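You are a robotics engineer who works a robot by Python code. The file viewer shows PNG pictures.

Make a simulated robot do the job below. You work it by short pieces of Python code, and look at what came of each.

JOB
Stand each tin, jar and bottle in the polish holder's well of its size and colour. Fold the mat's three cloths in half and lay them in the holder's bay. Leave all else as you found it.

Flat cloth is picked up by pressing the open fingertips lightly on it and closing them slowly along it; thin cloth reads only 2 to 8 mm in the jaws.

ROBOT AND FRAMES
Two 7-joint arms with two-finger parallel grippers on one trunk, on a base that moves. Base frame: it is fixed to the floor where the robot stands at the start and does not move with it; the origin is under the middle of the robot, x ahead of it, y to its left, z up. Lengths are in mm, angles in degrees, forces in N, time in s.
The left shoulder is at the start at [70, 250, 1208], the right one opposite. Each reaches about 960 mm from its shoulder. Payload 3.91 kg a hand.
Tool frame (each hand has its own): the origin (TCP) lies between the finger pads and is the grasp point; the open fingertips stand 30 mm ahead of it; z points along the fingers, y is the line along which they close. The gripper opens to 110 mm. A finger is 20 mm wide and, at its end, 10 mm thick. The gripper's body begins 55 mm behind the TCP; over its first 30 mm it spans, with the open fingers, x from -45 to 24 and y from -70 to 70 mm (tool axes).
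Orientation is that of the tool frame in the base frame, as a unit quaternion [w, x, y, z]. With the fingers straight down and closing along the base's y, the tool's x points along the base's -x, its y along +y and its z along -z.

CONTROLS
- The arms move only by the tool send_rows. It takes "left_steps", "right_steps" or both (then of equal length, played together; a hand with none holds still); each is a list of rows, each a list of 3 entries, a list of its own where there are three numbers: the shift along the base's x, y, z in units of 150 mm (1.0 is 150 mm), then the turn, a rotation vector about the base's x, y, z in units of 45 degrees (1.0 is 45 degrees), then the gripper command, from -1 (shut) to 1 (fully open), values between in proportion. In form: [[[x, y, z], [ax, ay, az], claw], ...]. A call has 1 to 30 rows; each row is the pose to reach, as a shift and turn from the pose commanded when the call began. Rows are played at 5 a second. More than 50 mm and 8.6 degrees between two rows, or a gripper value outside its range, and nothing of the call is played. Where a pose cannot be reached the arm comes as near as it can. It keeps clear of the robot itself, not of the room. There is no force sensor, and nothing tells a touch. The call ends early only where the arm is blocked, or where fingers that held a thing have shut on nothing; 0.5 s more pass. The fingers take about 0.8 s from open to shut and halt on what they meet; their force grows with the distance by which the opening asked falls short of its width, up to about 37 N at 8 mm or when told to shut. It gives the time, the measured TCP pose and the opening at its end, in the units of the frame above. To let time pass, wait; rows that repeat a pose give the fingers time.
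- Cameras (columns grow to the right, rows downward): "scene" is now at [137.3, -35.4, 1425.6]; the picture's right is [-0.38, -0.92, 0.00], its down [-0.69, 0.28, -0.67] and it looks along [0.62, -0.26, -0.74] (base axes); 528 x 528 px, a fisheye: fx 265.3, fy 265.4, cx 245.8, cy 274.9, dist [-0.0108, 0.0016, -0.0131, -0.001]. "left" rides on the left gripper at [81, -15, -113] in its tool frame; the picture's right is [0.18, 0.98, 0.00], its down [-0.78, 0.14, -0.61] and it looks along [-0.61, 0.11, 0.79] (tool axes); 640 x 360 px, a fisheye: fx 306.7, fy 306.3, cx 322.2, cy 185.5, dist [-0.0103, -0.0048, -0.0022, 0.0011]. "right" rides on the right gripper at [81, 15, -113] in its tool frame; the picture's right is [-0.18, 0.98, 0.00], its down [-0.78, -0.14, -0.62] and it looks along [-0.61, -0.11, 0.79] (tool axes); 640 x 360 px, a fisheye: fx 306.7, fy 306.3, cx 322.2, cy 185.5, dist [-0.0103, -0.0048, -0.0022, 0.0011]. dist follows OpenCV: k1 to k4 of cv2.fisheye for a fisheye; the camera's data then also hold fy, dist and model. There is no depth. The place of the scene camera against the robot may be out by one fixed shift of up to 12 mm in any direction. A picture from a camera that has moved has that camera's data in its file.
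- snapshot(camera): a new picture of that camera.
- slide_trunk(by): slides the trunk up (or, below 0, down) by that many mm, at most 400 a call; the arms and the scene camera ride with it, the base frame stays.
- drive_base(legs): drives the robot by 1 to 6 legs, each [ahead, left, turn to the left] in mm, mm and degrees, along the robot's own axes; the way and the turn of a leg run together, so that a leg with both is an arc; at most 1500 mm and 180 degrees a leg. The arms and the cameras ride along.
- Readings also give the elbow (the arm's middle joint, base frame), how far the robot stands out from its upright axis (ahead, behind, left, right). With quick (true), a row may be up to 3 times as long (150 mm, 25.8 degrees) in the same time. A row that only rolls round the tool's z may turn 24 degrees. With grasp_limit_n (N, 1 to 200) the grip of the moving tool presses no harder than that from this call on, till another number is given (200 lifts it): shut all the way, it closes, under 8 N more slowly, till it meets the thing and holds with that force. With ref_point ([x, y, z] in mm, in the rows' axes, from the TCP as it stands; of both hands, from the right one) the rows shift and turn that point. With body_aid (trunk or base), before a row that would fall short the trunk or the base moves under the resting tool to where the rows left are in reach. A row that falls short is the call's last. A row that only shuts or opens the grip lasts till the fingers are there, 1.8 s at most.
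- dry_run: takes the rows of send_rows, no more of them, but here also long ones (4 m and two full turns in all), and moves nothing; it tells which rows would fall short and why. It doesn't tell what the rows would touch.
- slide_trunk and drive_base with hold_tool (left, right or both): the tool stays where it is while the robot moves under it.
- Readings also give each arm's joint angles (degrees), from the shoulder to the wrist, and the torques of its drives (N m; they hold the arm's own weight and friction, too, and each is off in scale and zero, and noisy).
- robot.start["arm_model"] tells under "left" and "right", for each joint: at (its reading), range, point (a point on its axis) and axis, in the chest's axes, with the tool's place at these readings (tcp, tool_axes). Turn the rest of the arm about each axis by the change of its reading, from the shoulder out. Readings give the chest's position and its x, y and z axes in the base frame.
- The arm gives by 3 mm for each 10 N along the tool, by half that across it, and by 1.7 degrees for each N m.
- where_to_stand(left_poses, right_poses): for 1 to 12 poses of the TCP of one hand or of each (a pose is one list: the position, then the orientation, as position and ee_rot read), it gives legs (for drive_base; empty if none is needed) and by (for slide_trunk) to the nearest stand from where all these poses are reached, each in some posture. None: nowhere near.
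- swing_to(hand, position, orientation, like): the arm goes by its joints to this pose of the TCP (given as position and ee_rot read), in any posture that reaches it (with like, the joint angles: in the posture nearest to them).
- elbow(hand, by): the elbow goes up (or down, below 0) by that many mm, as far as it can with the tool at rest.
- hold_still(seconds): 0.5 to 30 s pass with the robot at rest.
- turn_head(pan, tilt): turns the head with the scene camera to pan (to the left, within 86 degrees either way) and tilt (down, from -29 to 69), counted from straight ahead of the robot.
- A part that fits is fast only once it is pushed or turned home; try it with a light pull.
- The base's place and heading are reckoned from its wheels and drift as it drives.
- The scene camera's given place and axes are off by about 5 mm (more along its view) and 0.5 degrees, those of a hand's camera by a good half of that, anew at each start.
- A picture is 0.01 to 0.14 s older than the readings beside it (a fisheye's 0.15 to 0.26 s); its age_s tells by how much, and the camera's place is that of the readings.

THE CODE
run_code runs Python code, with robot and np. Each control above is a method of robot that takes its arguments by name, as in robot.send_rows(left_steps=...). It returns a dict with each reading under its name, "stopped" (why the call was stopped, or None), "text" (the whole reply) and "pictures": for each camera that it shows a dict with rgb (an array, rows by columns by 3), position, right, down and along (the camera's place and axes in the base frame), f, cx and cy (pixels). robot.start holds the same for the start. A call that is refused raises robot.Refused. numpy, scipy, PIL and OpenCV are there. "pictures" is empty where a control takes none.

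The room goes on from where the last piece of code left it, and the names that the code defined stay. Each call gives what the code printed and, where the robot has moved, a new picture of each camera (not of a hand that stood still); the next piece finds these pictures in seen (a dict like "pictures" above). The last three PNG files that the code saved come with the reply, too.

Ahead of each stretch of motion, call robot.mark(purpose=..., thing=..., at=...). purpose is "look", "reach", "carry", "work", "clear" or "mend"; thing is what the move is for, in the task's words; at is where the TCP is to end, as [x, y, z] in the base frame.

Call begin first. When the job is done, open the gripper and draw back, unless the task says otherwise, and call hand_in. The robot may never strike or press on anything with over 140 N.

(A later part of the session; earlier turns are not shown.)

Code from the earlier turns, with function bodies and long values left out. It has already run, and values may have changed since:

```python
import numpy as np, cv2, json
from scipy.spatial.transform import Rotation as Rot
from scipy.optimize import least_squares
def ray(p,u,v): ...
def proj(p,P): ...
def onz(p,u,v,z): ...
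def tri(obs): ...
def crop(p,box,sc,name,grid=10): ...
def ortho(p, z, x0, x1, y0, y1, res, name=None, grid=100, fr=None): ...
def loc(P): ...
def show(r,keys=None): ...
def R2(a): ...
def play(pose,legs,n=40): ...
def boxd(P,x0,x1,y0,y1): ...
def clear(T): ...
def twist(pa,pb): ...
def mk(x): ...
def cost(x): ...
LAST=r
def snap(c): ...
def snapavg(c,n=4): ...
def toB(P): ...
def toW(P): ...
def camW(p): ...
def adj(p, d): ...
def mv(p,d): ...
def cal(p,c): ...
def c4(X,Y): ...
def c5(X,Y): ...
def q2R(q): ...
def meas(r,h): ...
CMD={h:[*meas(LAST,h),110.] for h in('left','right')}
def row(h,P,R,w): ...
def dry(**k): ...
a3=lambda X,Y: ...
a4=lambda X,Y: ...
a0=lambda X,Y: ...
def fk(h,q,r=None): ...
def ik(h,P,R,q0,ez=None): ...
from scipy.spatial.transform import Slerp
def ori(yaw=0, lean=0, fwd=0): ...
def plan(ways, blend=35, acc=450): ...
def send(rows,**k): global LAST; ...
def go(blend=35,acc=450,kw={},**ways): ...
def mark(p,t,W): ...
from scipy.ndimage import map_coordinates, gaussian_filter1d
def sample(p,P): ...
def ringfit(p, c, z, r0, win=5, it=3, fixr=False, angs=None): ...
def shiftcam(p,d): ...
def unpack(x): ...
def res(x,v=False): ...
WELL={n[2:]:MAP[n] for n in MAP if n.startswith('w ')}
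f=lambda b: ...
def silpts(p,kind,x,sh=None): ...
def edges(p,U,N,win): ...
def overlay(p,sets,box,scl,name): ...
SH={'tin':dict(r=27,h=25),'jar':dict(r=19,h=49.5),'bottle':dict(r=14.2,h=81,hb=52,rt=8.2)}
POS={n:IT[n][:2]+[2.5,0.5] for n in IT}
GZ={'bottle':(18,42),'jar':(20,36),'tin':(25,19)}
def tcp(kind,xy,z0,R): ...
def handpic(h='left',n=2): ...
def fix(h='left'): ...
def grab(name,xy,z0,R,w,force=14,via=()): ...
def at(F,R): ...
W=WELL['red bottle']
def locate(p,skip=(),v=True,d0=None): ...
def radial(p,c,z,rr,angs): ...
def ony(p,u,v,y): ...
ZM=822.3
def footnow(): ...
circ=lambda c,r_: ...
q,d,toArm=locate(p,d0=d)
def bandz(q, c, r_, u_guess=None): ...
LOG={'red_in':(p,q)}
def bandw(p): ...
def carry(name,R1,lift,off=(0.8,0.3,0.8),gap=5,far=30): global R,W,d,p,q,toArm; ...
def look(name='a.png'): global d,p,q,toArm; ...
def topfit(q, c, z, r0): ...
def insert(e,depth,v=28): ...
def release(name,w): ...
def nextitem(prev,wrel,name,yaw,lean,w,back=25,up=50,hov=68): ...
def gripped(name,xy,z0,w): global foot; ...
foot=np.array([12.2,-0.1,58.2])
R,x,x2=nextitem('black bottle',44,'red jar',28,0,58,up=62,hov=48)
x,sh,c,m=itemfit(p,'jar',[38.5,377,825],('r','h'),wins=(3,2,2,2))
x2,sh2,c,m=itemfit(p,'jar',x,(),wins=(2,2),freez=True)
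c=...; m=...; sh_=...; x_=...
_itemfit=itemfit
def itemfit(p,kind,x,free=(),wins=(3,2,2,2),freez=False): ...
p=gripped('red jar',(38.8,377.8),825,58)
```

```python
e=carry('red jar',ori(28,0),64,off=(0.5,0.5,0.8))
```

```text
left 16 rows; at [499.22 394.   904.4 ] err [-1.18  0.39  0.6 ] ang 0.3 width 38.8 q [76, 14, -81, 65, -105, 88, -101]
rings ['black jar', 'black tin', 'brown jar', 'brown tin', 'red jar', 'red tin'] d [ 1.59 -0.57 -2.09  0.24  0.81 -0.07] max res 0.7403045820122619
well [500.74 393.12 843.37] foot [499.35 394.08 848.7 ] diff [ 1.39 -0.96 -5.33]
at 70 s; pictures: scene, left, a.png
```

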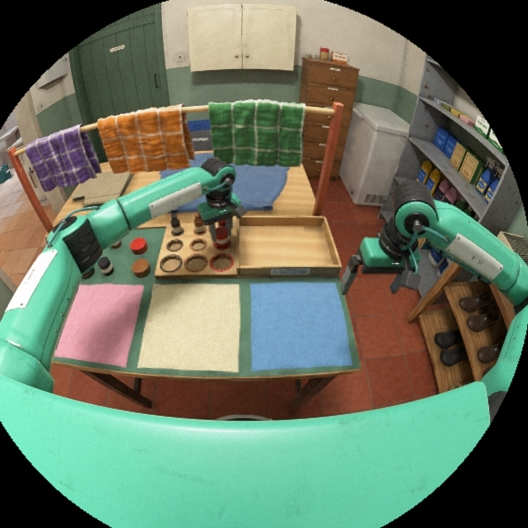

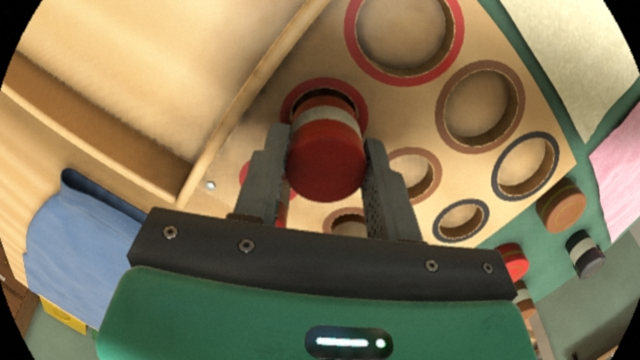

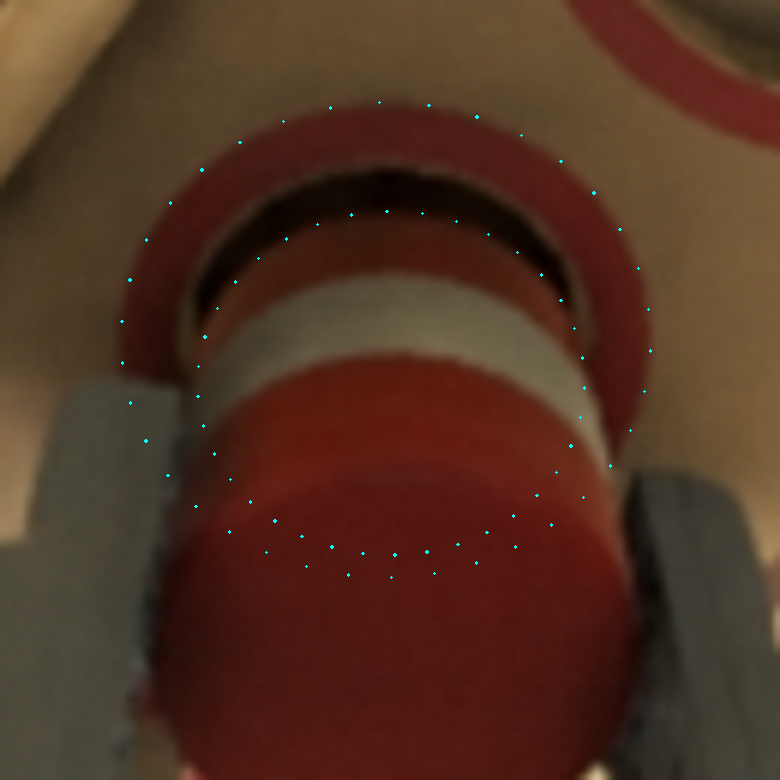

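```python
e=insert(np.array([1.05,-0.85,e[2]]),11.5)
```

```text
left 4 rows; at [501.04 392.78 888.6 ] err [-0.4   0.03  1.63] ang 0.3 width 38.8 q [74, 14, -82, 64, -106, 87, -101]
torque change [-2.07  0.21 -0.25 -0.37 -0.05 -0.23 -0.07]
rings ['black jar', 'black tin', 'brown jar', 'brown tin', 'red jar', 'red tin'] d [ 1.47 -0.49 -0.51  0.19  0.96 -0.13] max res 0.9557850479245644
well [500.98 393.18 841.67] foot [501.07 393.16 832.9 ] diff [-0.09  0.01  8.77]
at 71 s; pictures: scene, left, a.png
```

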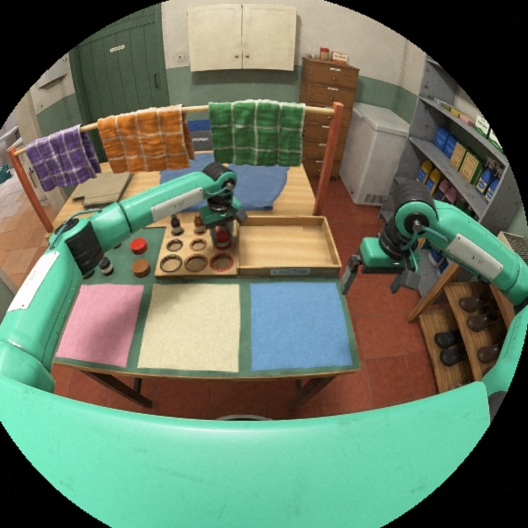

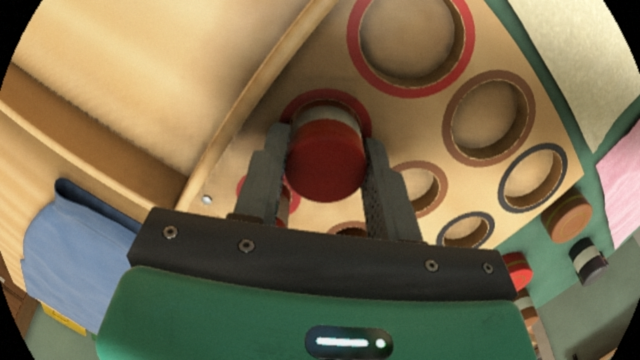

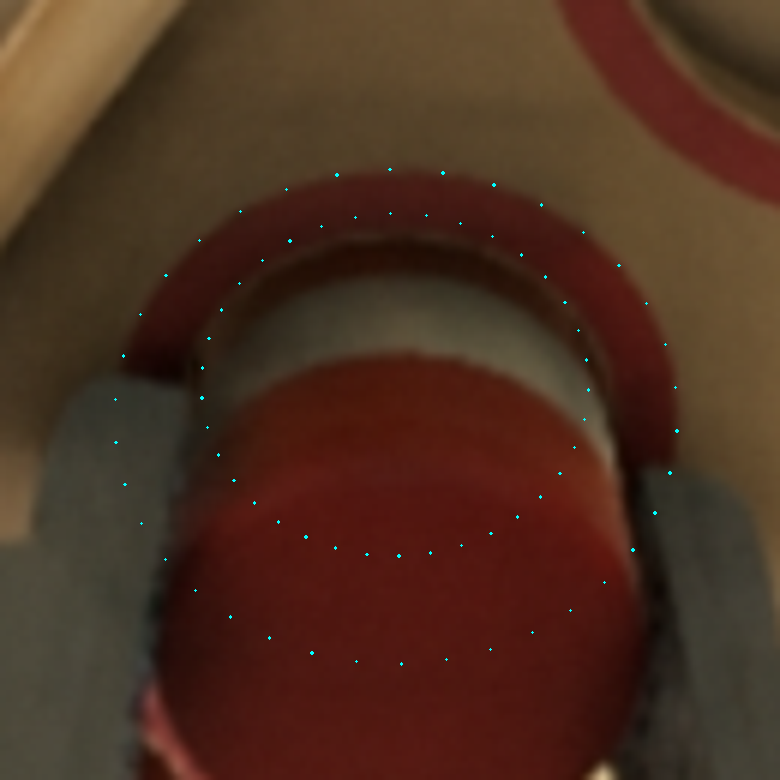

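```python
def depth(q,n,rb):
    c=WELL[n];dd=c[:2]-q['position'][:2];a0=np.arctan2(dd[1],dd[0]);an=a0+np.linspace(-.5,.5,21);zs=np.arange(818,848,.25)
    P_=np.stack([np.broadcast_to(c[0]+rb*np.cos(an)[:,None],(21,len(zs))),np.broadcast_to(c[1]+rb*np.sin(an)[:,None],(21,len(zs))),np.broadcast_to(zs,(21,len(zs)))],-1)
    v=sample(q,P_)[0][...,1].mean(0);g=gaussian_filter1d(v,2,order=1);return zs[g.argmin()],zs[g.argmax()]
for n,rb in(('red tin',28.6),('brown tin',28.6),('black tin',28.6),('black jar',20.6)):print(n,depth(q,n,rb))
qq=LOG['red_in'][1]
for n,rb in(('brown jar',20.6),('black jar',20.6),('brown bottle',15.7),('black bottle',15.7)):print(n,depth(qq,n,rb))
crop(p,(330,0,580,210),4.5,'a.png',0)
```

```text
red tin (np.float64(845.0), np.float64(842.25))
brown tin (np.float64(828.5), np.float64(841.75))
black tin (np.float64(828.5), np.float64(846.75))
black jar (np.float64(828.5), np.float64(846.5))
brown jar (np.float64(828.5), np.float64(841.75))
black jar (np.float64(828.5), np.float64(845.75))
brown bottle (np.float64(828.5), np.float64(846.75))
black bottle (np.float64(820.5), np.float64(845.5))
at 71 s; pictures: a.png
```

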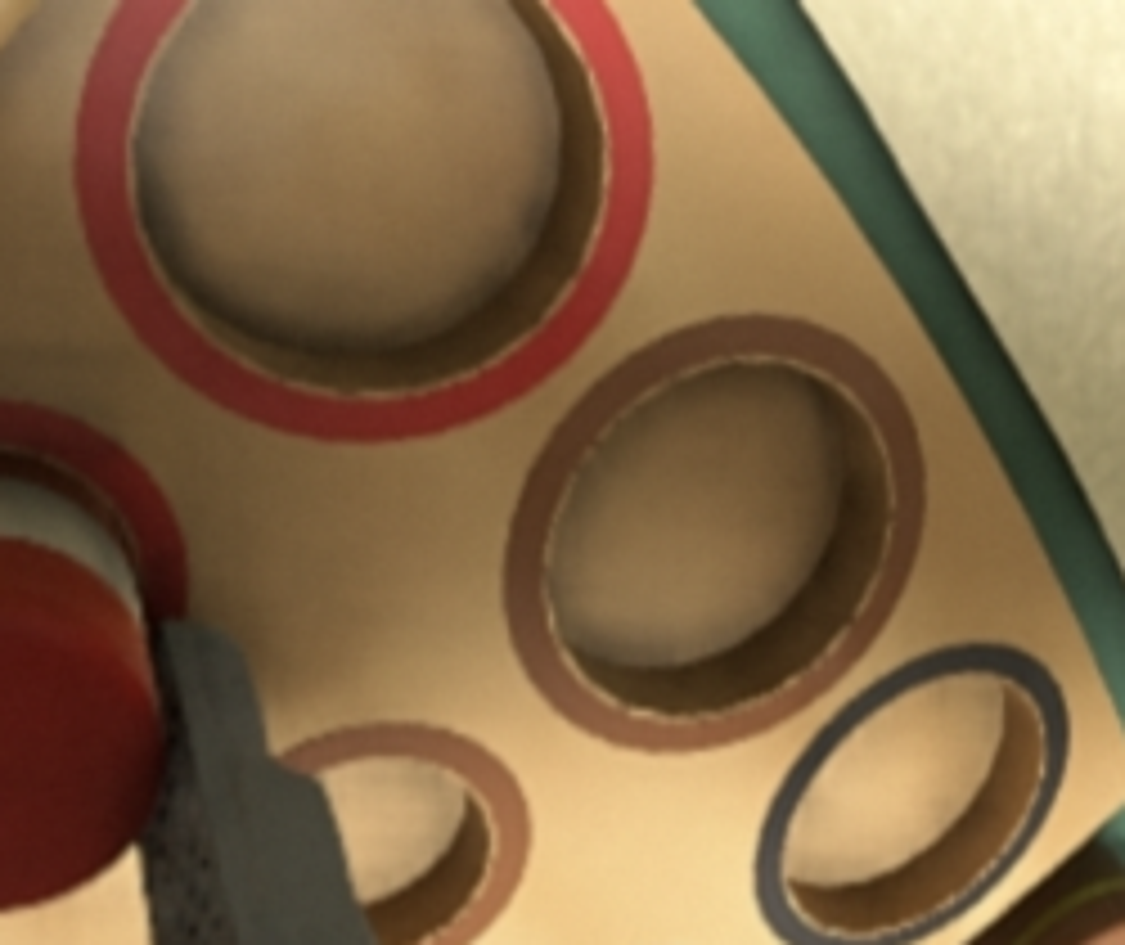

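```python
t0=np.array(LAST['left_joint torques']);pb2=p
r=go(left=[(CMD['left'][0]+[0,0,-3],R,0,15)]);print(np.array(r['left_joint torques'])-t0)
e=look()
for pp in(pb2,p):
    col=pp['rgb'][:,322:330,1].astype(float).mean(1);dg=gaussian_filter1d(col,1,order=1);print(95+dg[95:115].argmax(),110+dg[110:130].argmin(),185+np.abs(dg[185:215]).argmax())
```

```text
left 2 rows; at [500.93 392.86 888.6 ] err [-0.52  0.11  4.63] ang 0.2 width 38.8 q [74, 14, -82, 64, -106, 87, -102]
[-3.21 -0.54 -1.5  -0.27 -0.01 -0.21  0.12]
rings ['black jar', 'black tin', 'brown jar', 'brown tin', 'red tin'] d [ 1.47 -0.28 -1.15  0.19  0.85 -0.07] max res 0.867674128775235
well [500.75 393.03 842.43] foot [501.06 393.19 832.9 ] diff [-0.31 -0.16  9.53]
106 118 202
106 118 202
at 72 s; pictures: scene, a.png
```

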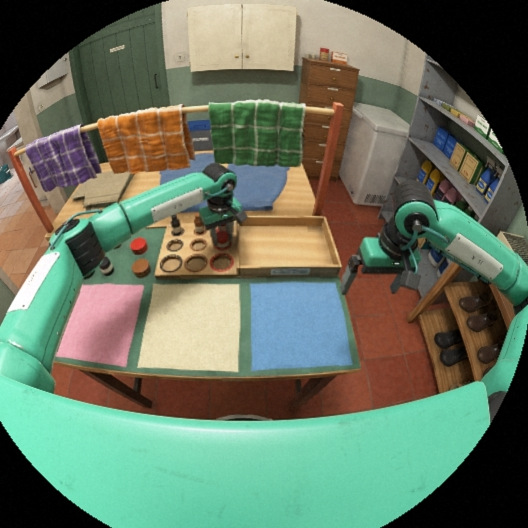

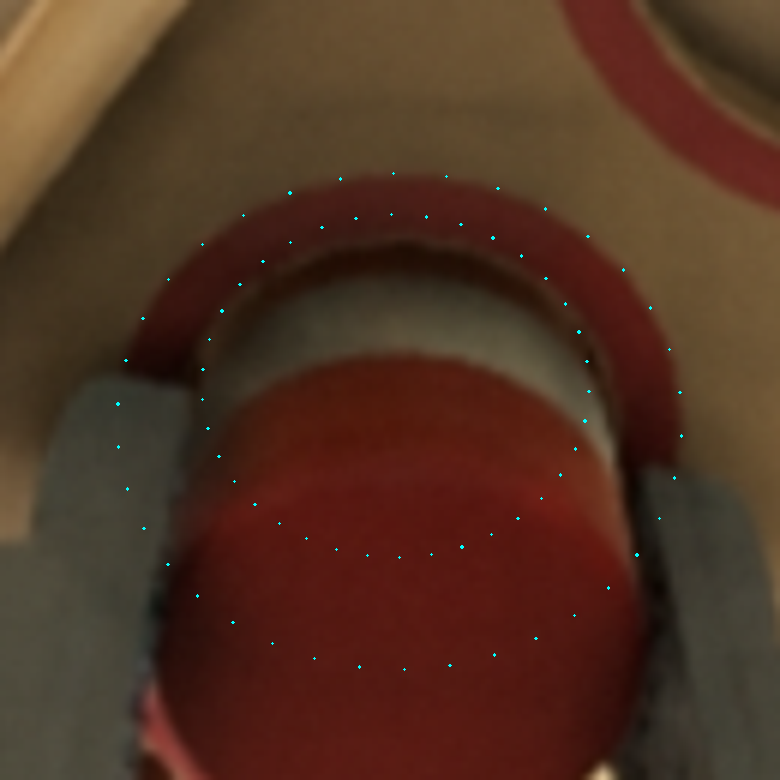

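```python
def nextitem(prev,wrel,name,yaw,lean,w,back=25,up=50,hov=68):
    k=name.split()[1];R2_=ori(yaw,lean);G=tcp(k,POS[name],ZM+2.5,R2_)
    P0,R0,w0=CMD['left'];P0=P0.copy();P0[2]=max(P0[2],meas(LAST,'left')[0][2]-0.5);bk=R0.apply([1,0,0]);bk[2]=0;bk/=np.linalg.norm(bk)
    mark('clear',prev,P0);send({'left':[(P0,R0,wrel)]})
    H_=G+[0,0,hov];mark('reach',name,G)
    A_=P0+bk*back+[0,0,up];B_=(A_+H_)/2;B_[2]=max(A_[2],H_[2])+10
    r=go(left=[(A_,R0,wrel,150),(B_,Slerp([0,1],Rot.concatenate([R0,R2_]))(.5),w,235),(H_,R2_,w,235)],blend=30)
    p=handpic();LOG[name+' hover']=p
    x,sh,c,m=itemfit(p,k,[*POS[name],825],('r','h'),wins=(3.5,2,2,2));print(x,{a:round(float(v),2) for a,v in sh.items()},c,m)
    x2,sh,c,m=itemfit(p,k,x,(),wins=(2,2),freez=True);print('free z',x2,c,m)
    overlay(p,[silpts(p,k,x2)[0]],(170,0,490,220),3,'a.png')
    return R2_,x,x2
R,x,x2=nextitem('red jar',53,'brown jar',28,0,56,back=10,up=58,hov=48)
```

```text
left 1 rows; at [500.95 392.77 888.6 ] err [-0.5   0.01  0.5 ] ang 0.2 width 52.8 q [74, 14, -82, 64, -106, 87, -101]
left 13 rows; at [121.24 428.49 929.  ] err [-0.16  0.49  0.2 ] ang 0.4 width 55.9 q [77, 43, -78, 58, -99, 87, -137]
[119.96 431.5  825.  ] {'r': 20.92, 'h': 36.21} 50 60
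free z [123.38 427.16 838.13] 31 60
at 76 s; pictures: scene, left, a.png
```

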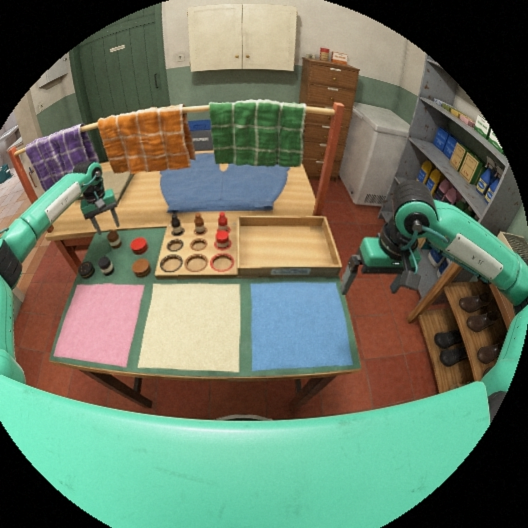

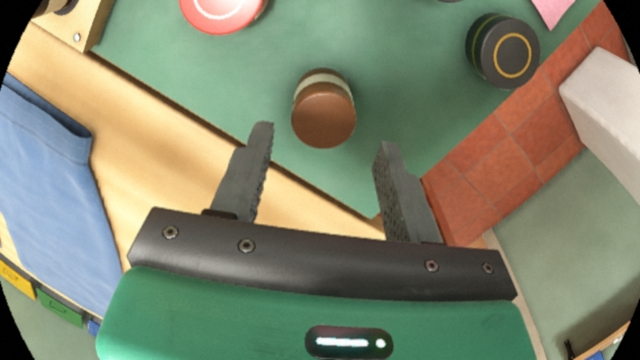

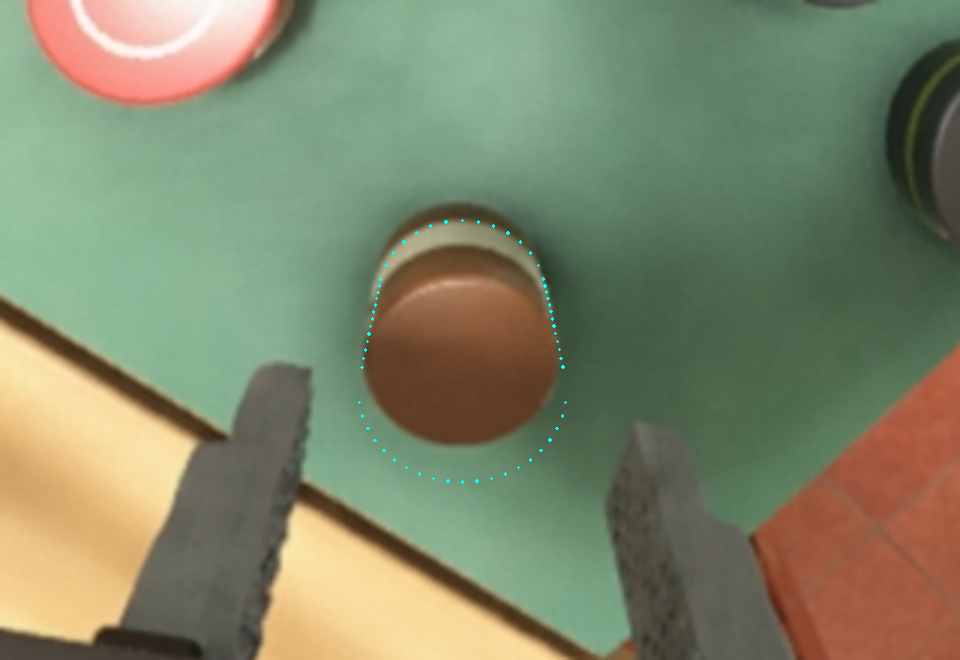

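```python
def itemfit(p,kind,x,free=(),wins=(2,2),freez=False):
    x=np.array(x,float)
    for win in(7,3):
        U,N=silpts(p,kind,x);Q,ok=edges(p,U,N,win);ok[:15]=False
        o=least_squares(lambda v:((silpts(p,kind,[*v,x[2]])[0]-Q)*N).sum(1)[ok],x[:2],loss='cauchy',f_scale=.6);x[:2]=o.x
    return _itemfit(p,kind,x,free,(2,2),freez)
p=LOG['brown jar hover'];x,sh,c,m=itemfit(p,'jar',[*POS['brown jar'],825],('r','h'));print(x,sh,c,m)
x2,sh,c2,m=itemfit(p,'jar',x,(),freez=True);print(x2,c2)
assert c>44 and abs(x2[2]-825)<3
p=gripped('brown jar',x[:2],825,56)
```

```text
[123.73 427.01 825.  ] {'r': np.float64(19.456318259547018), 'h': np.float64(48.32107704050789)} 44 60
[123.59 427.21 824.36] 47
Traceback (most recent call last):
  File "code54", line 10, in <module>
    assert c>44 and abs(x2[2]-825)<3
           ^^^^^^^^^^^^^^^^^^^^^^^^^
AssertionError
at 76 s; pictures: none, as the robot has not moved
```

```python
p=gripped('brown jar',(123.7,427.1),825,56)
```

```text
left 6 rows; at [123.4  427.12 880.7 ] err [-0.3   0.02 -0.3 ] ang 0.3 width 38.8 q [74, 41, -79, 55, -100, 83, -138]
free z [123.42 427.55 825.08] 44 60 [-0.58 -0.33 55.62]
fixed z [123.37 427.6  825.  ] 44 60 [-0.65 -0.32 55.7 ]
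at 79 s; pictures: scene, left, a.png
```

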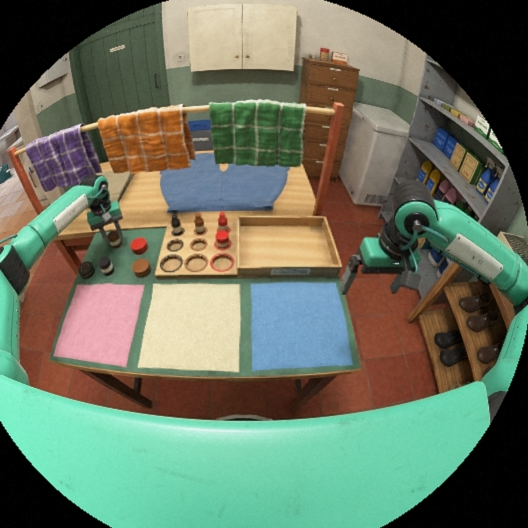

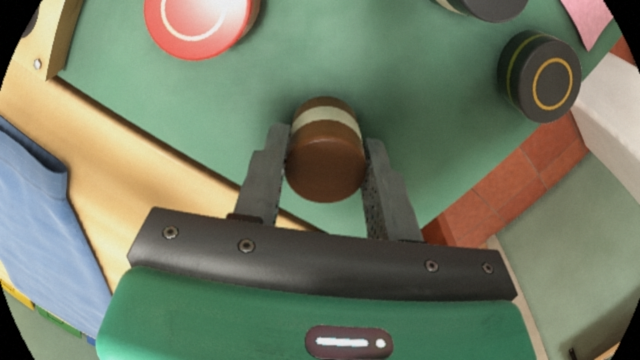

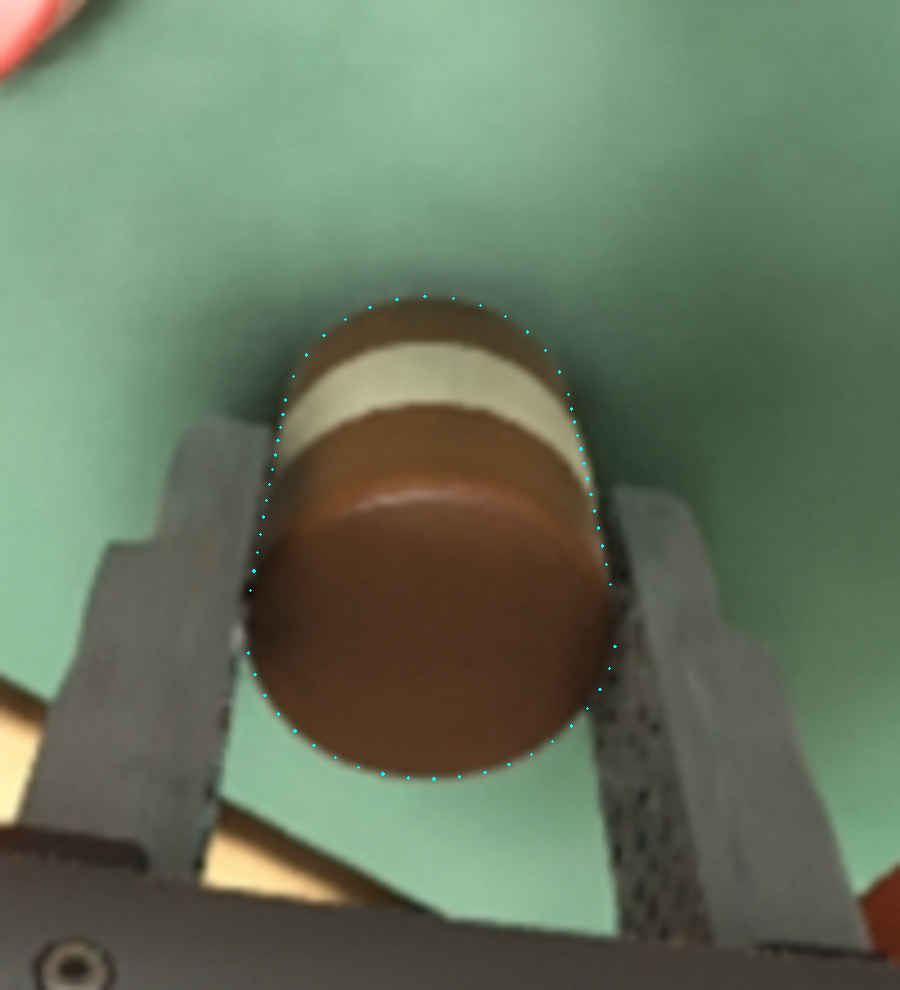

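```python
def carry(name,R1,lift,off=(0.8,0.3,0.8),gap=5,far=30,via=None):
    global W,p,q,d,toArm,R
    W=WELL[name];P0,R0,_=CMD['left'];T_=W+off
    mark('carry',name,at([*T_[:2],832],R1))
    B_=at(T_+[0,0,gap+far],R1);A_=P0+[0,0,lift]
    pts=[(A_,R0,0,160)]
    if via is not None:pts.append((np.array([*via,max(A_[2],B_[2])+3]),Slerp([0,1],Rot.concatenate([R0,R1]))(.6),0,235))
    u=(pts[-1][0]-B_)[:2];u/=np.linalg.norm(u);B0=B_+[*(u*45),max(0,A_[2]-B_[2])*0.6]
    r=go(left=pts+[(B0,R1,0,235),(B_-[0,0,8],R1,0,150),(at(T_+[0,0,gap],R1),R1,0,60)],blend=22)
    R=R1;return look()
e=carry('brown jar',ori(28,0),52,off=(0.6,0.1,1.0),gap=6,via=(285,388))
for z in(878,880,882,884):print(z,topfit(q,WELL['red jar'][:2],z,19.5))
```

```text
left 13 rows; at [423.97 392.86 905.  ] err [-0.59  0.56  0.  ] ang 0.5 width 38.8 q [75, 24, -81, 71, -104, 88, -104]
rings ['black jar', 'black tin', 'brown jar', 'brown tin', 'red bottle', 'red jar'] d [ 2.53 -0.7  -1.31  0.03  0.75 -0.2 ] max res 0.6738529320986117
well [423.42 393.35 842.87] foot [424.24 393.94 849.31] diff [-0.82 -0.59 -6.43]
878 [499.63 395.42]
880 [499.21 394.06]
882 [498.77 392.67]
884 [498.36 391.26]
at 83 s; pictures: scene, left, a.png
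```

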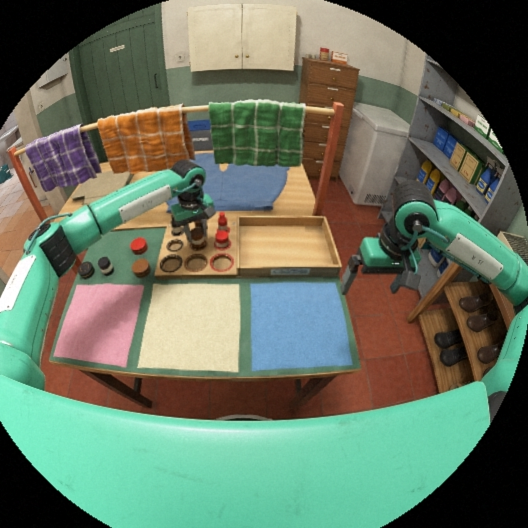

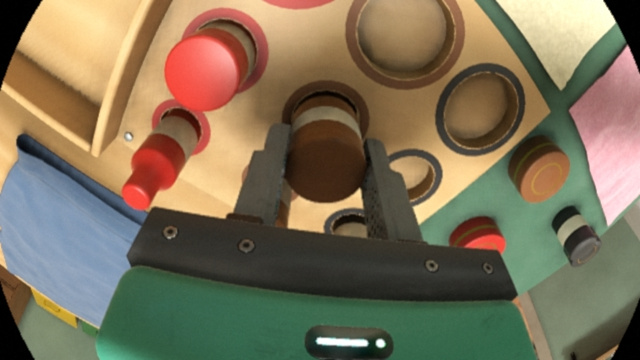

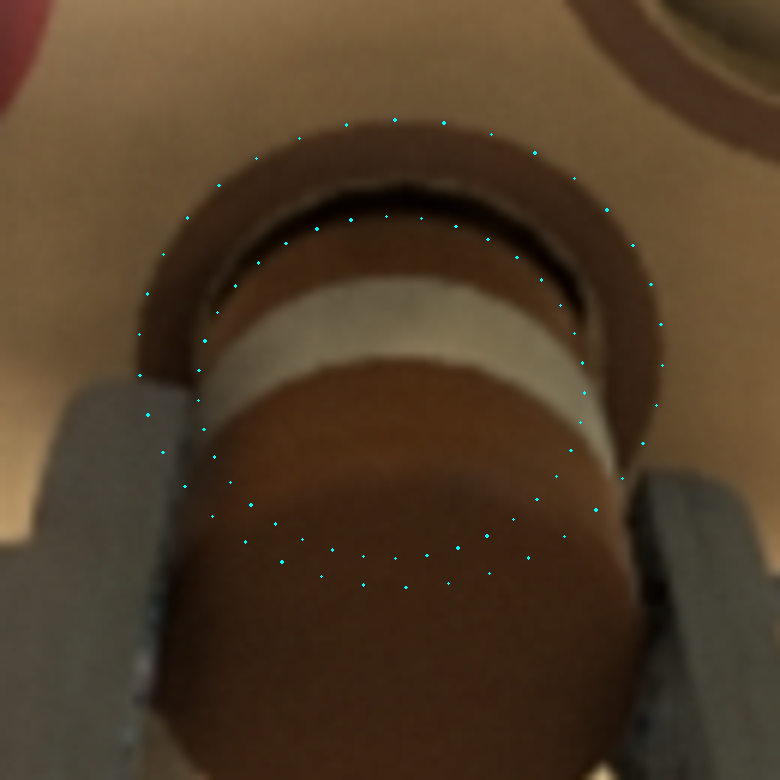

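```python
e=insert(np.array([-0.85,-0.5,e[2]]),10.8)
```

```text
left 4 rows; at [424.75 392.49 888.9 ] err [1.04 0.68 1.14] ang 0.3 width 38.8 q [74, 23, -82, 70, -104, 86, -105]
torque change [-1.4   1.39 -1.21 -0.67 -0.61  0.42  0.18]
rings ['black jar', 'black tin', 'brown tin', 'red bottle', 'red jar'] d [ 1.42 -0.71  0.29  0.01  0.84 -0.21] max res 0.7374669562769611
well [424.59 393.4  841.2 ] foot [424.87 393.01 833.2 ] diff [-0.28  0.38  8.  ]
at 84 s; pictures: scene, left, a.png
```

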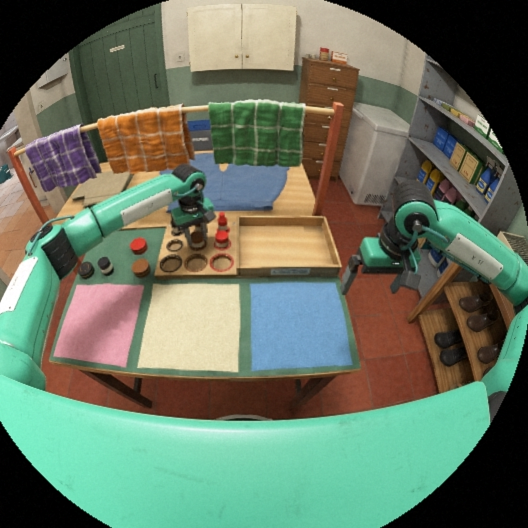

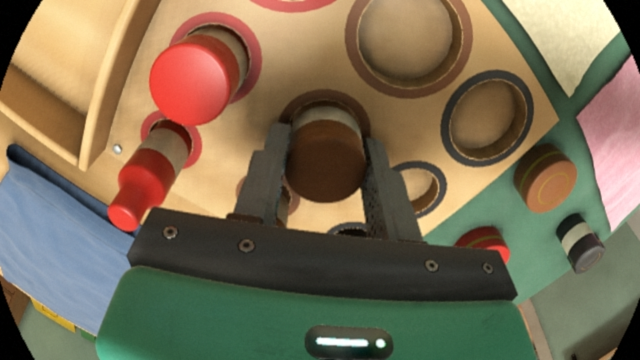

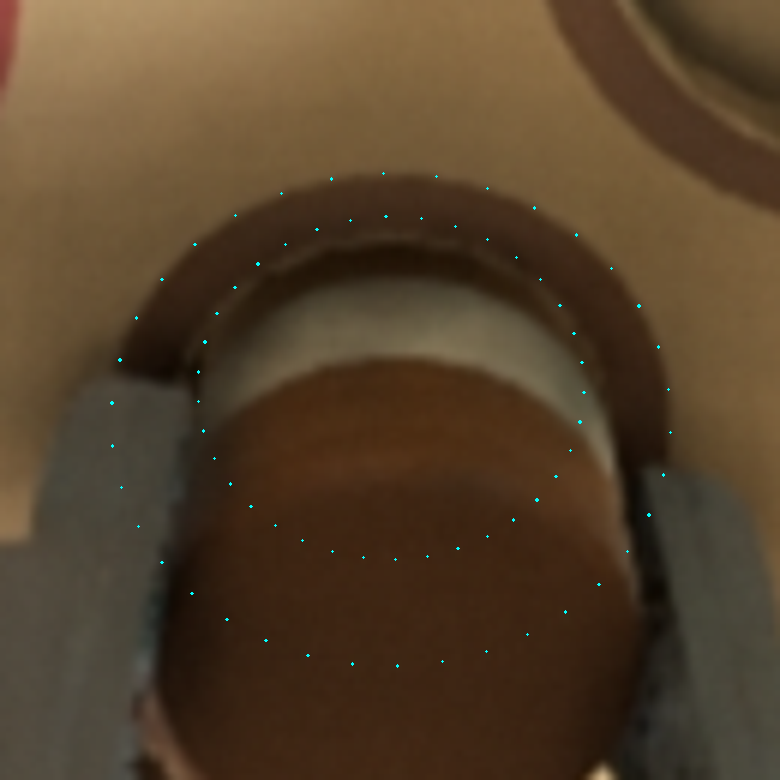

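```python
POS['black jar']=np.array([130.5,309.5])
R,x,x2=nextitem('brown jar',53,'black jar',32,0,56,back=15,up=52,hov=48)
```

```text
left 1 rows; at [422.61 392.53 887.8 ] err [-1.1   0.73 -0.6 ] ang 0.3 width 52.8 q [74, 23, -82, 70, -104, 86, -105]
left 11 rows; at [130.13 309.32 928.4 ] err [-0.37 -0.18 -0.4 ] ang 0.3 width 55.9 q [71, 60, -76, 88, -99, 87, -119]
[131.33 310.26 825.  ] {'r': 19.32, 'h': 49.32} 47 60
free z [131.06 310.53 824.82] 48 60
at 88 s; pictures: scene, left, a.png
```

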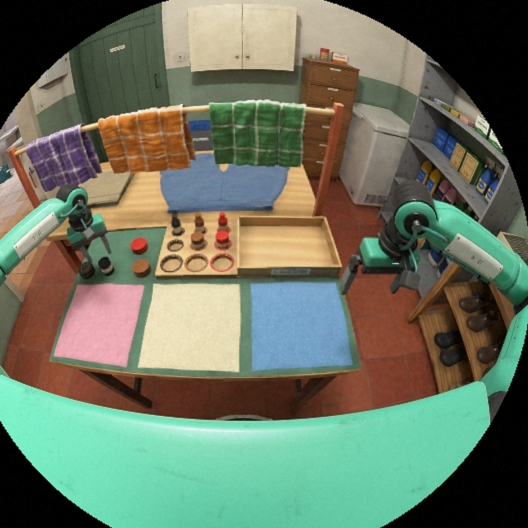

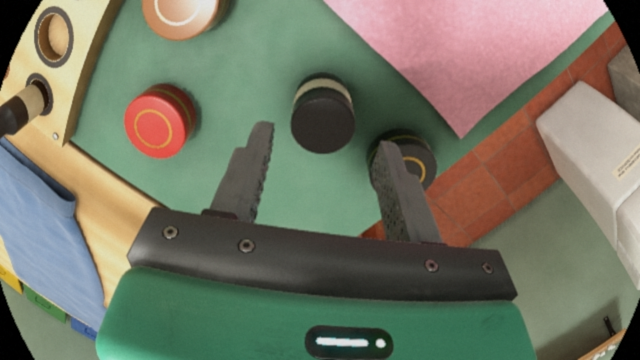

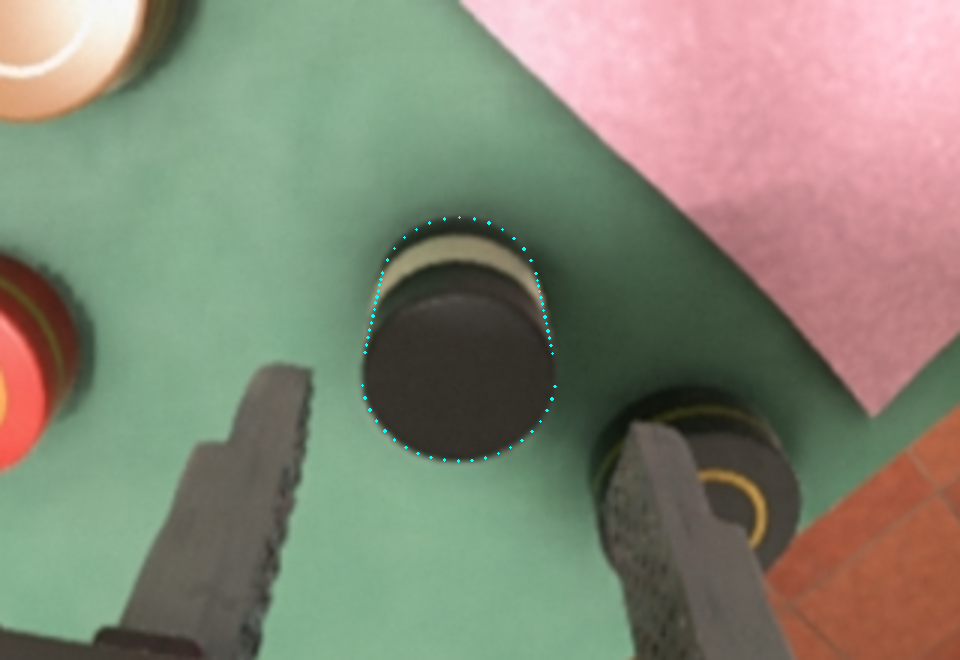

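```python
p=gripped('black jar',(131.2,310.4),825,56)
assert 37<LAST['left_width']<41 and np.abs(foot-[0,0,55.7]).max()<2
e=carry('black jar',ori(28,0),50,off=(0.3,0.5,1.0),gap=6)
```

```text
left 6 rows; at [130.82 310.65 880.9 ] err [-0.38  0.25 -0.1 ] ang 0.1 width 39.1 q [68, 58, -78, 86, -101, 82, -119]
free z [130.44 311.39 825.61] 38 60 [-0.93 -0.01 55.29]
fixed z [130.2  311.73 825.  ] 36 60 [-1.33  0.02 55.9 ]
left 11 rows; at [349.11 392.5  905.2 ] err [0.27 0.48 0.  ] ang 0.3 width 39.1 q [74, 31, -80, 73, -103, 88, -110]
rings ['black jar', 'black tin', 'brown bottle', 'brown jar', 'red bottle'] d [-0.59 -0.56 -1.53 -0.1   0.35 -0.26] max res 0.5079985965192151
well [349.24 393.29 843.62] foot [348.31 393.62 849.3 ] diff [ 0.93 -0.33 -5.69]
at 95 s; pictures: scene, left, a.png
```

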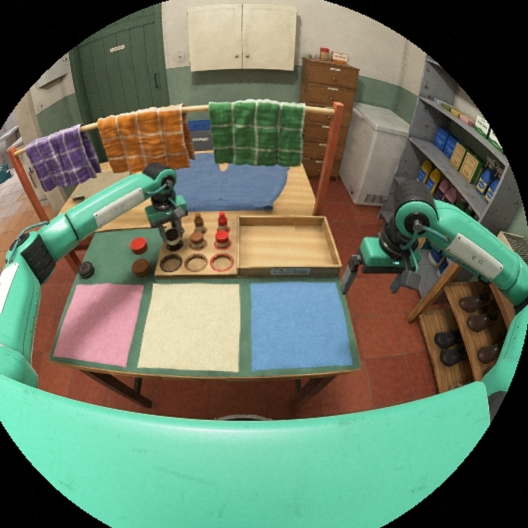

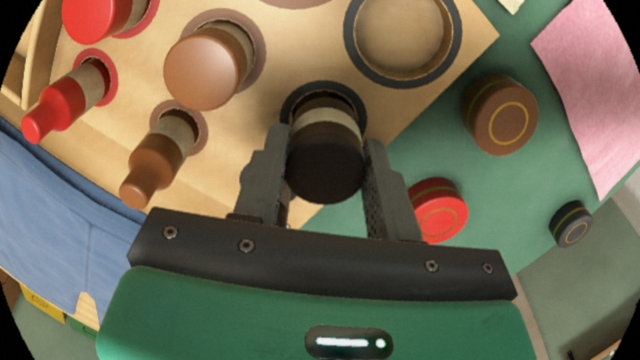

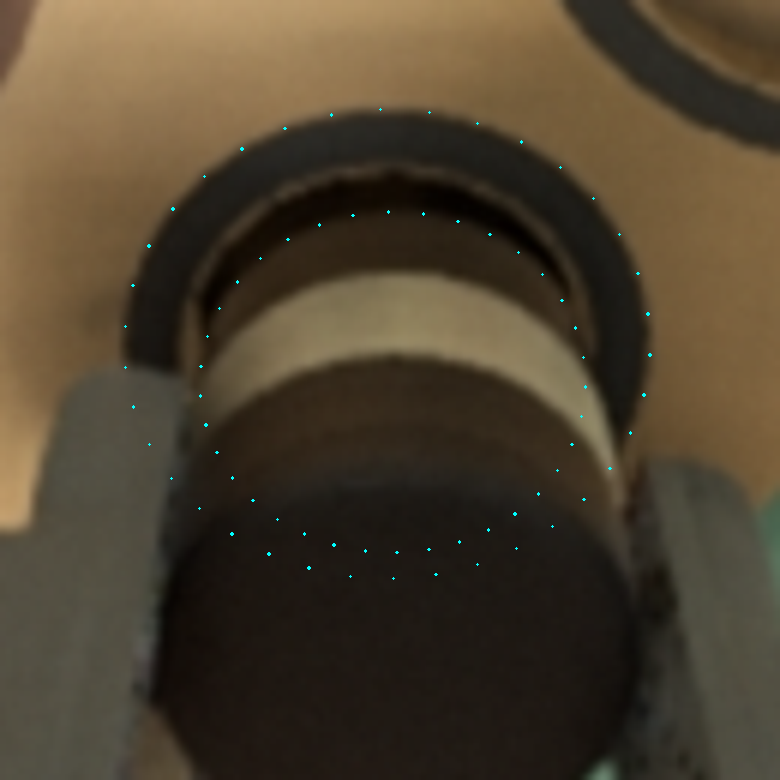

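```python
for n in('brown tin','red tin','black tin'):
    x_,sh_,c,m=itemfit(q,'tin',[*POS[n],ZM],('r','h'));print(n,x_,sh_,c)
e=insert(np.array([0.7,-0.25,e[2]]),10.8)
```

```text
brown tin [253.71 308.04 822.3 ] {'r': np.float64(27.601002817074384), 'h': np.float64(25.16978431826752)} 53
red tin [222.09 401.29 822.3 ] {'r': np.float64(26.84455293588004), 'h': np.float64(25.51463087706966)} 36
black tin [ 51.76 306.15 822.3 ] {'r': np.float64(26.973318855696984), 'h': np.float64(25.037890990790178)} 56
left 4 rows; at [349.42 391.84 888.7 ] err [-0.12  0.07 -0.01] ang 0.3 width 39.1 q [73, 31, -80, 73, -104, 86, -110]
torque change [-1.12  0.21 -0.68 -0.12  0.03 -0.1   0.03]
rings ['black tin', 'brown bottle', 'brown jar', 'red bottle'] d [ 0.21 -0.65 -1.62 -0.11  0.41 -0.29] max res 0.5913763511424293
well [348.47 393.37 843.65] foot [348.57 393.11 832.81] diff [-0.1   0.26 10.85]
at 96 s; pictures: scene, left, a.png
```

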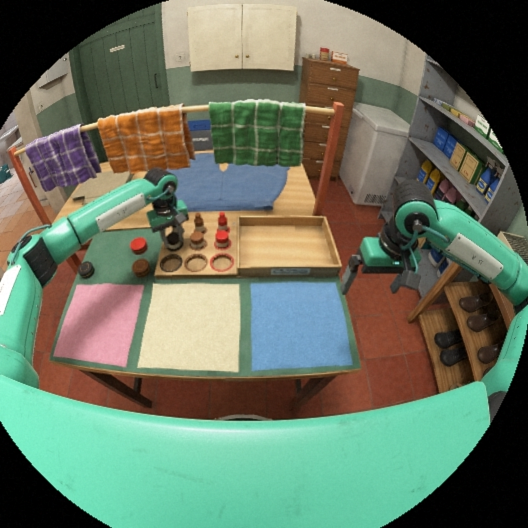

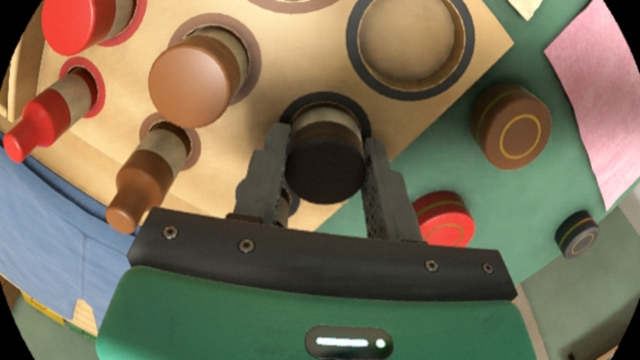

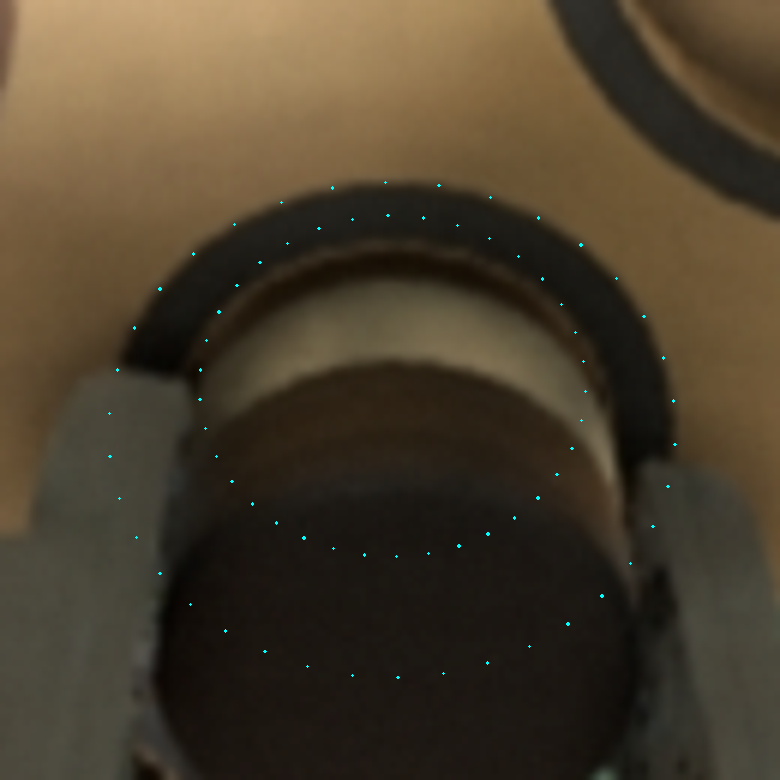

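```python
t0=np.array(LAST['left_joint torques'])
r=go(left=[(CMD['left'][0]+[0,0,-3],R,0,15)]);print(np.array(r['left_joint torques'])-t0)
e=look();LOG['black jar in']=(p,q)
for n in('brown jar','red jar'):
    for z in(878,881):print(n,z,topfit(q,WELL[n][:2],z,19.5),WELL[n])
```

```text
left 2 rows; at [349.7  391.99 888.6 ] err [0.16 0.22 2.89] ang 0.3 width 39.1 q [73, 31, -80, 72, -104, 86, -110]
[-3.88  0.65 -0.93 -0.39 -0.09 -0.15 -0.2 ]
rings ['black tin', 'brown bottle', 'brown jar', 'red bottle'] d [ 0.53 -0.96 -1.8  -0.09  0.5  -0.3 ] max res 0.6156672725615095
well [348.38 393.59 843.72] foot [349.   393.31 832.71] diff [-0.62  0.28 11.01]
brown jar 878 [422.98 394.46] [423.93 392.93 842.3 ]
brown jar 881 [422.25 392.14] [423.93 392.93 842.3 ]
red jar 878 [501.16 395.48] [499.97 393.33 842.3 ]
red jar 881 [498.37 393.29] [499.97 393.33 842.3 ]
at 97 s; pictures: scene, a.png
```

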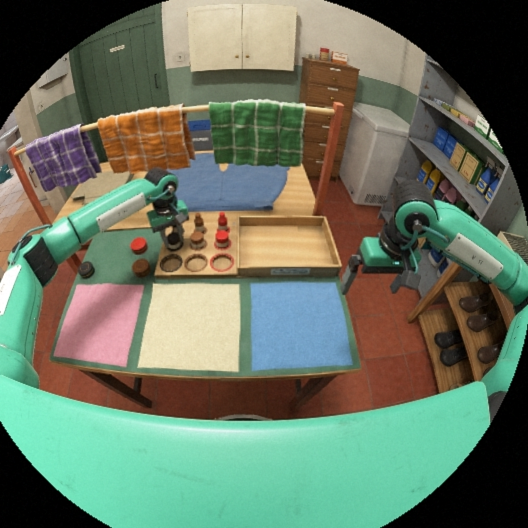

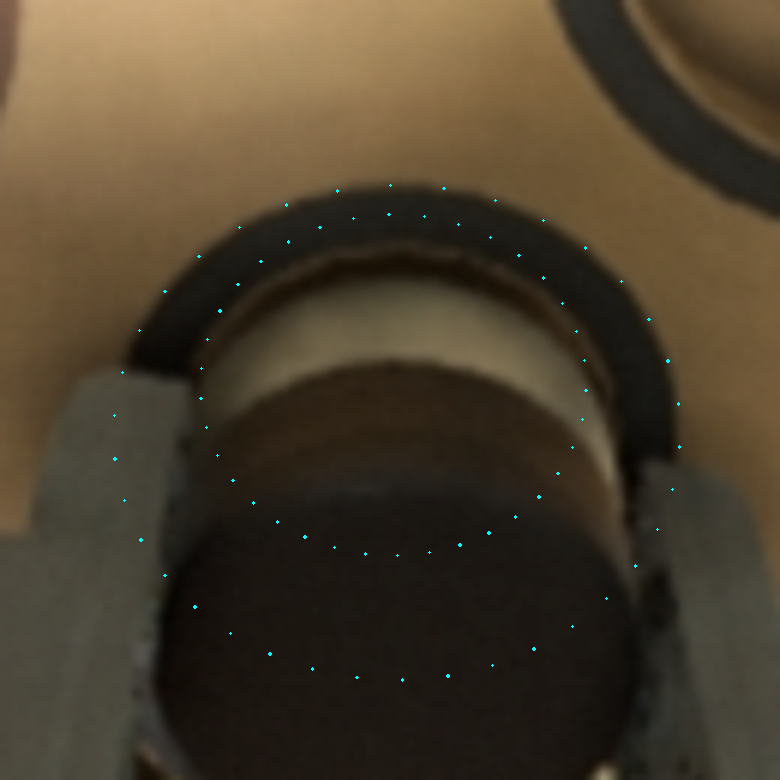

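```python
import time
def handpic(h='left',n=2):
    time.sleep(0.35);return cal(snapavg(h,n),h)
SH['tin']=dict(r=27.3,h=25)
POS['red tin']=np.array([222.,402.]);POS['brown tin']=np.array([253.7,308.5]);POS['black tin']=np.array([48.,305.])
def nextitem(prev,wrel,name,yaw,lean,w,back=25,up=50,hov=68,arch=10):
    k=name.split()[1];R2_=ori(yaw,lean);G=tcp(k,POS[name],ZM+2.5,R2_)
    P0,R0,w0=CMD['left'];P0=P0.copy();P0[2]=max(P0[2],meas(LAST,'left')[0][2]-0.5);bk=R0.apply([1,0,0]);bk[2]=0;bk/=np.linalg.norm(bk)
    mark('clear',prev,P0);send({'left':[(P0,R0,wrel)]})
    H_=G+[0,0,hov];mark('reach',name,G)
    A_=P0+bk*back+[0,0,up];B_=(A_+H_)/2;B_[2]=max(A_[2],H_[2])+arch
    r=go(left=[(A_,R0,wrel,150),(B_,Slerp([0,1],Rot.concatenate([R0,R2_]))(.5),w,235),(H_,R2_,w,235)],blend=30)
    p=handpic();LOG[name+' hover']=p
    x,sh,c,m=itemfit(p,k,[*POS[name],825],('r','h'));print(x,{a:round(float(v),2) for a,v in sh.items()},c,m)
    x2,sh,c,m=itemfit(p,k,x,(),freez=True);print('free z',x2,c,m)
    overlay(p,[silpts(p,k,x2)[0]],(170,0,490,220),3,'a.png')
    return R2_,x,x2
R,x,x2=nextitem('black jar',53,'red tin',55,0,72,back=12,up=44,hov=38,arch=0)
qq,dd,ta=locate(LOG['red tin hover']);print(ta([*x[:2],ZM]))
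```

```text
left 1 rows; at [349.21 391.3  888.1 ] err [-0.34 -0.47  0.  ] ang 0.2 width 52.8 q [73, 31, -80, 73, -104, 86, -110]
left 7 rows; at [221.77 402.12 906.3 ] err [-0.23  0.12 -0.5 ] ang 0.1 width 70.7 q [73, 41, -77, 70, -102, 87, -96]
[219.9  402.72 825.  ] {'r': 27.69, 'h': 23.23} 60 60
free z [220.6  402.37 825.28] 60 60
rings [] d [0. 0. 0. 0. 0. 0.] max res None
[219.9  402.72 822.3 ]
at 99 s; pictures: scene, left, a.png
```

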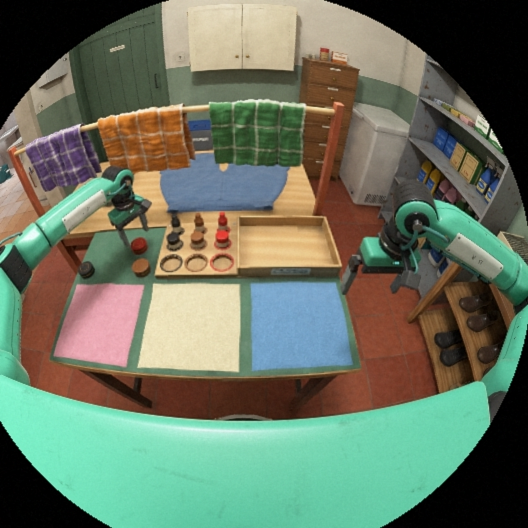

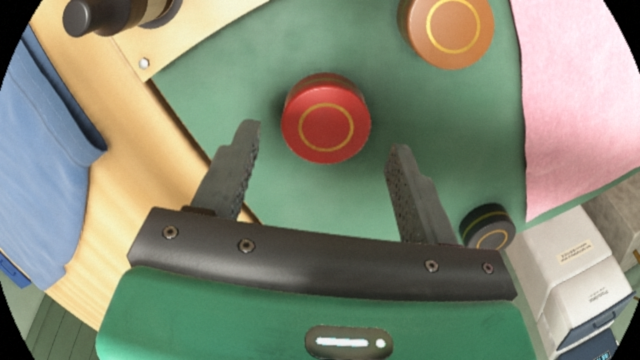

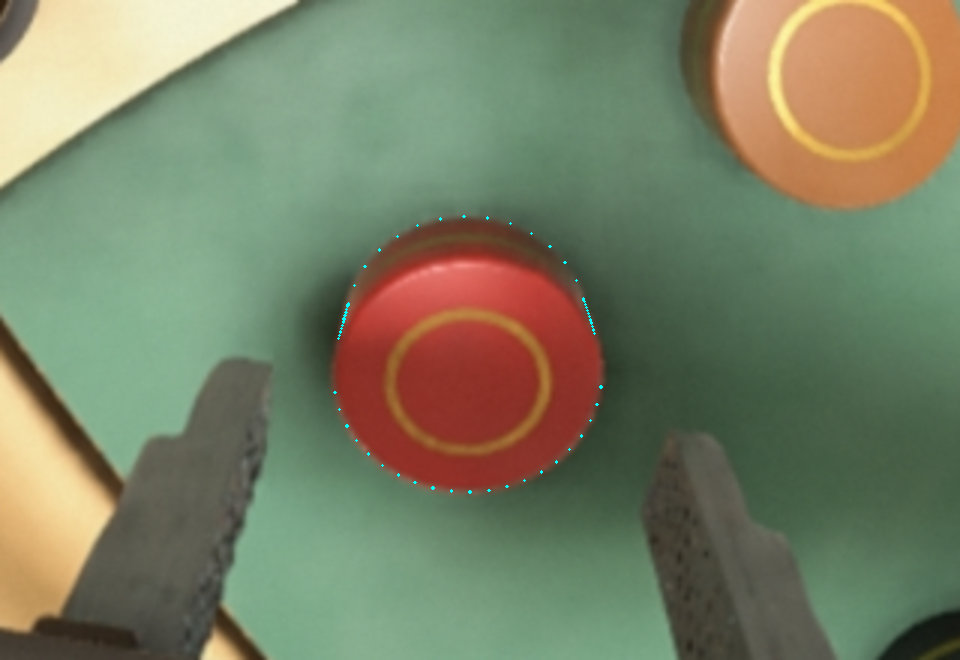

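```python
SH['tin']=dict(r=27.6,h=23.6);GZ['tin']=(25,18.5)
p=gripped('red tin',(220.2,402.5),825,72)
```

```text
left 5 rows; at [219.42 402.23 867.9 ] err [-0.78 -0.27 -0.6 ] ang 0.1 width 54.0 q [71, 40, -78, 68, -104, 84, -97]
free z [220.21 401.74 825.41] 51 60 [ 0.93 -0.06 42.49]
fixed z [220.05 401.82 825.  ] 50 60 [ 0.75 -0.02 42.9 ]
at 102 s; pictures: scene, left, a.png
```

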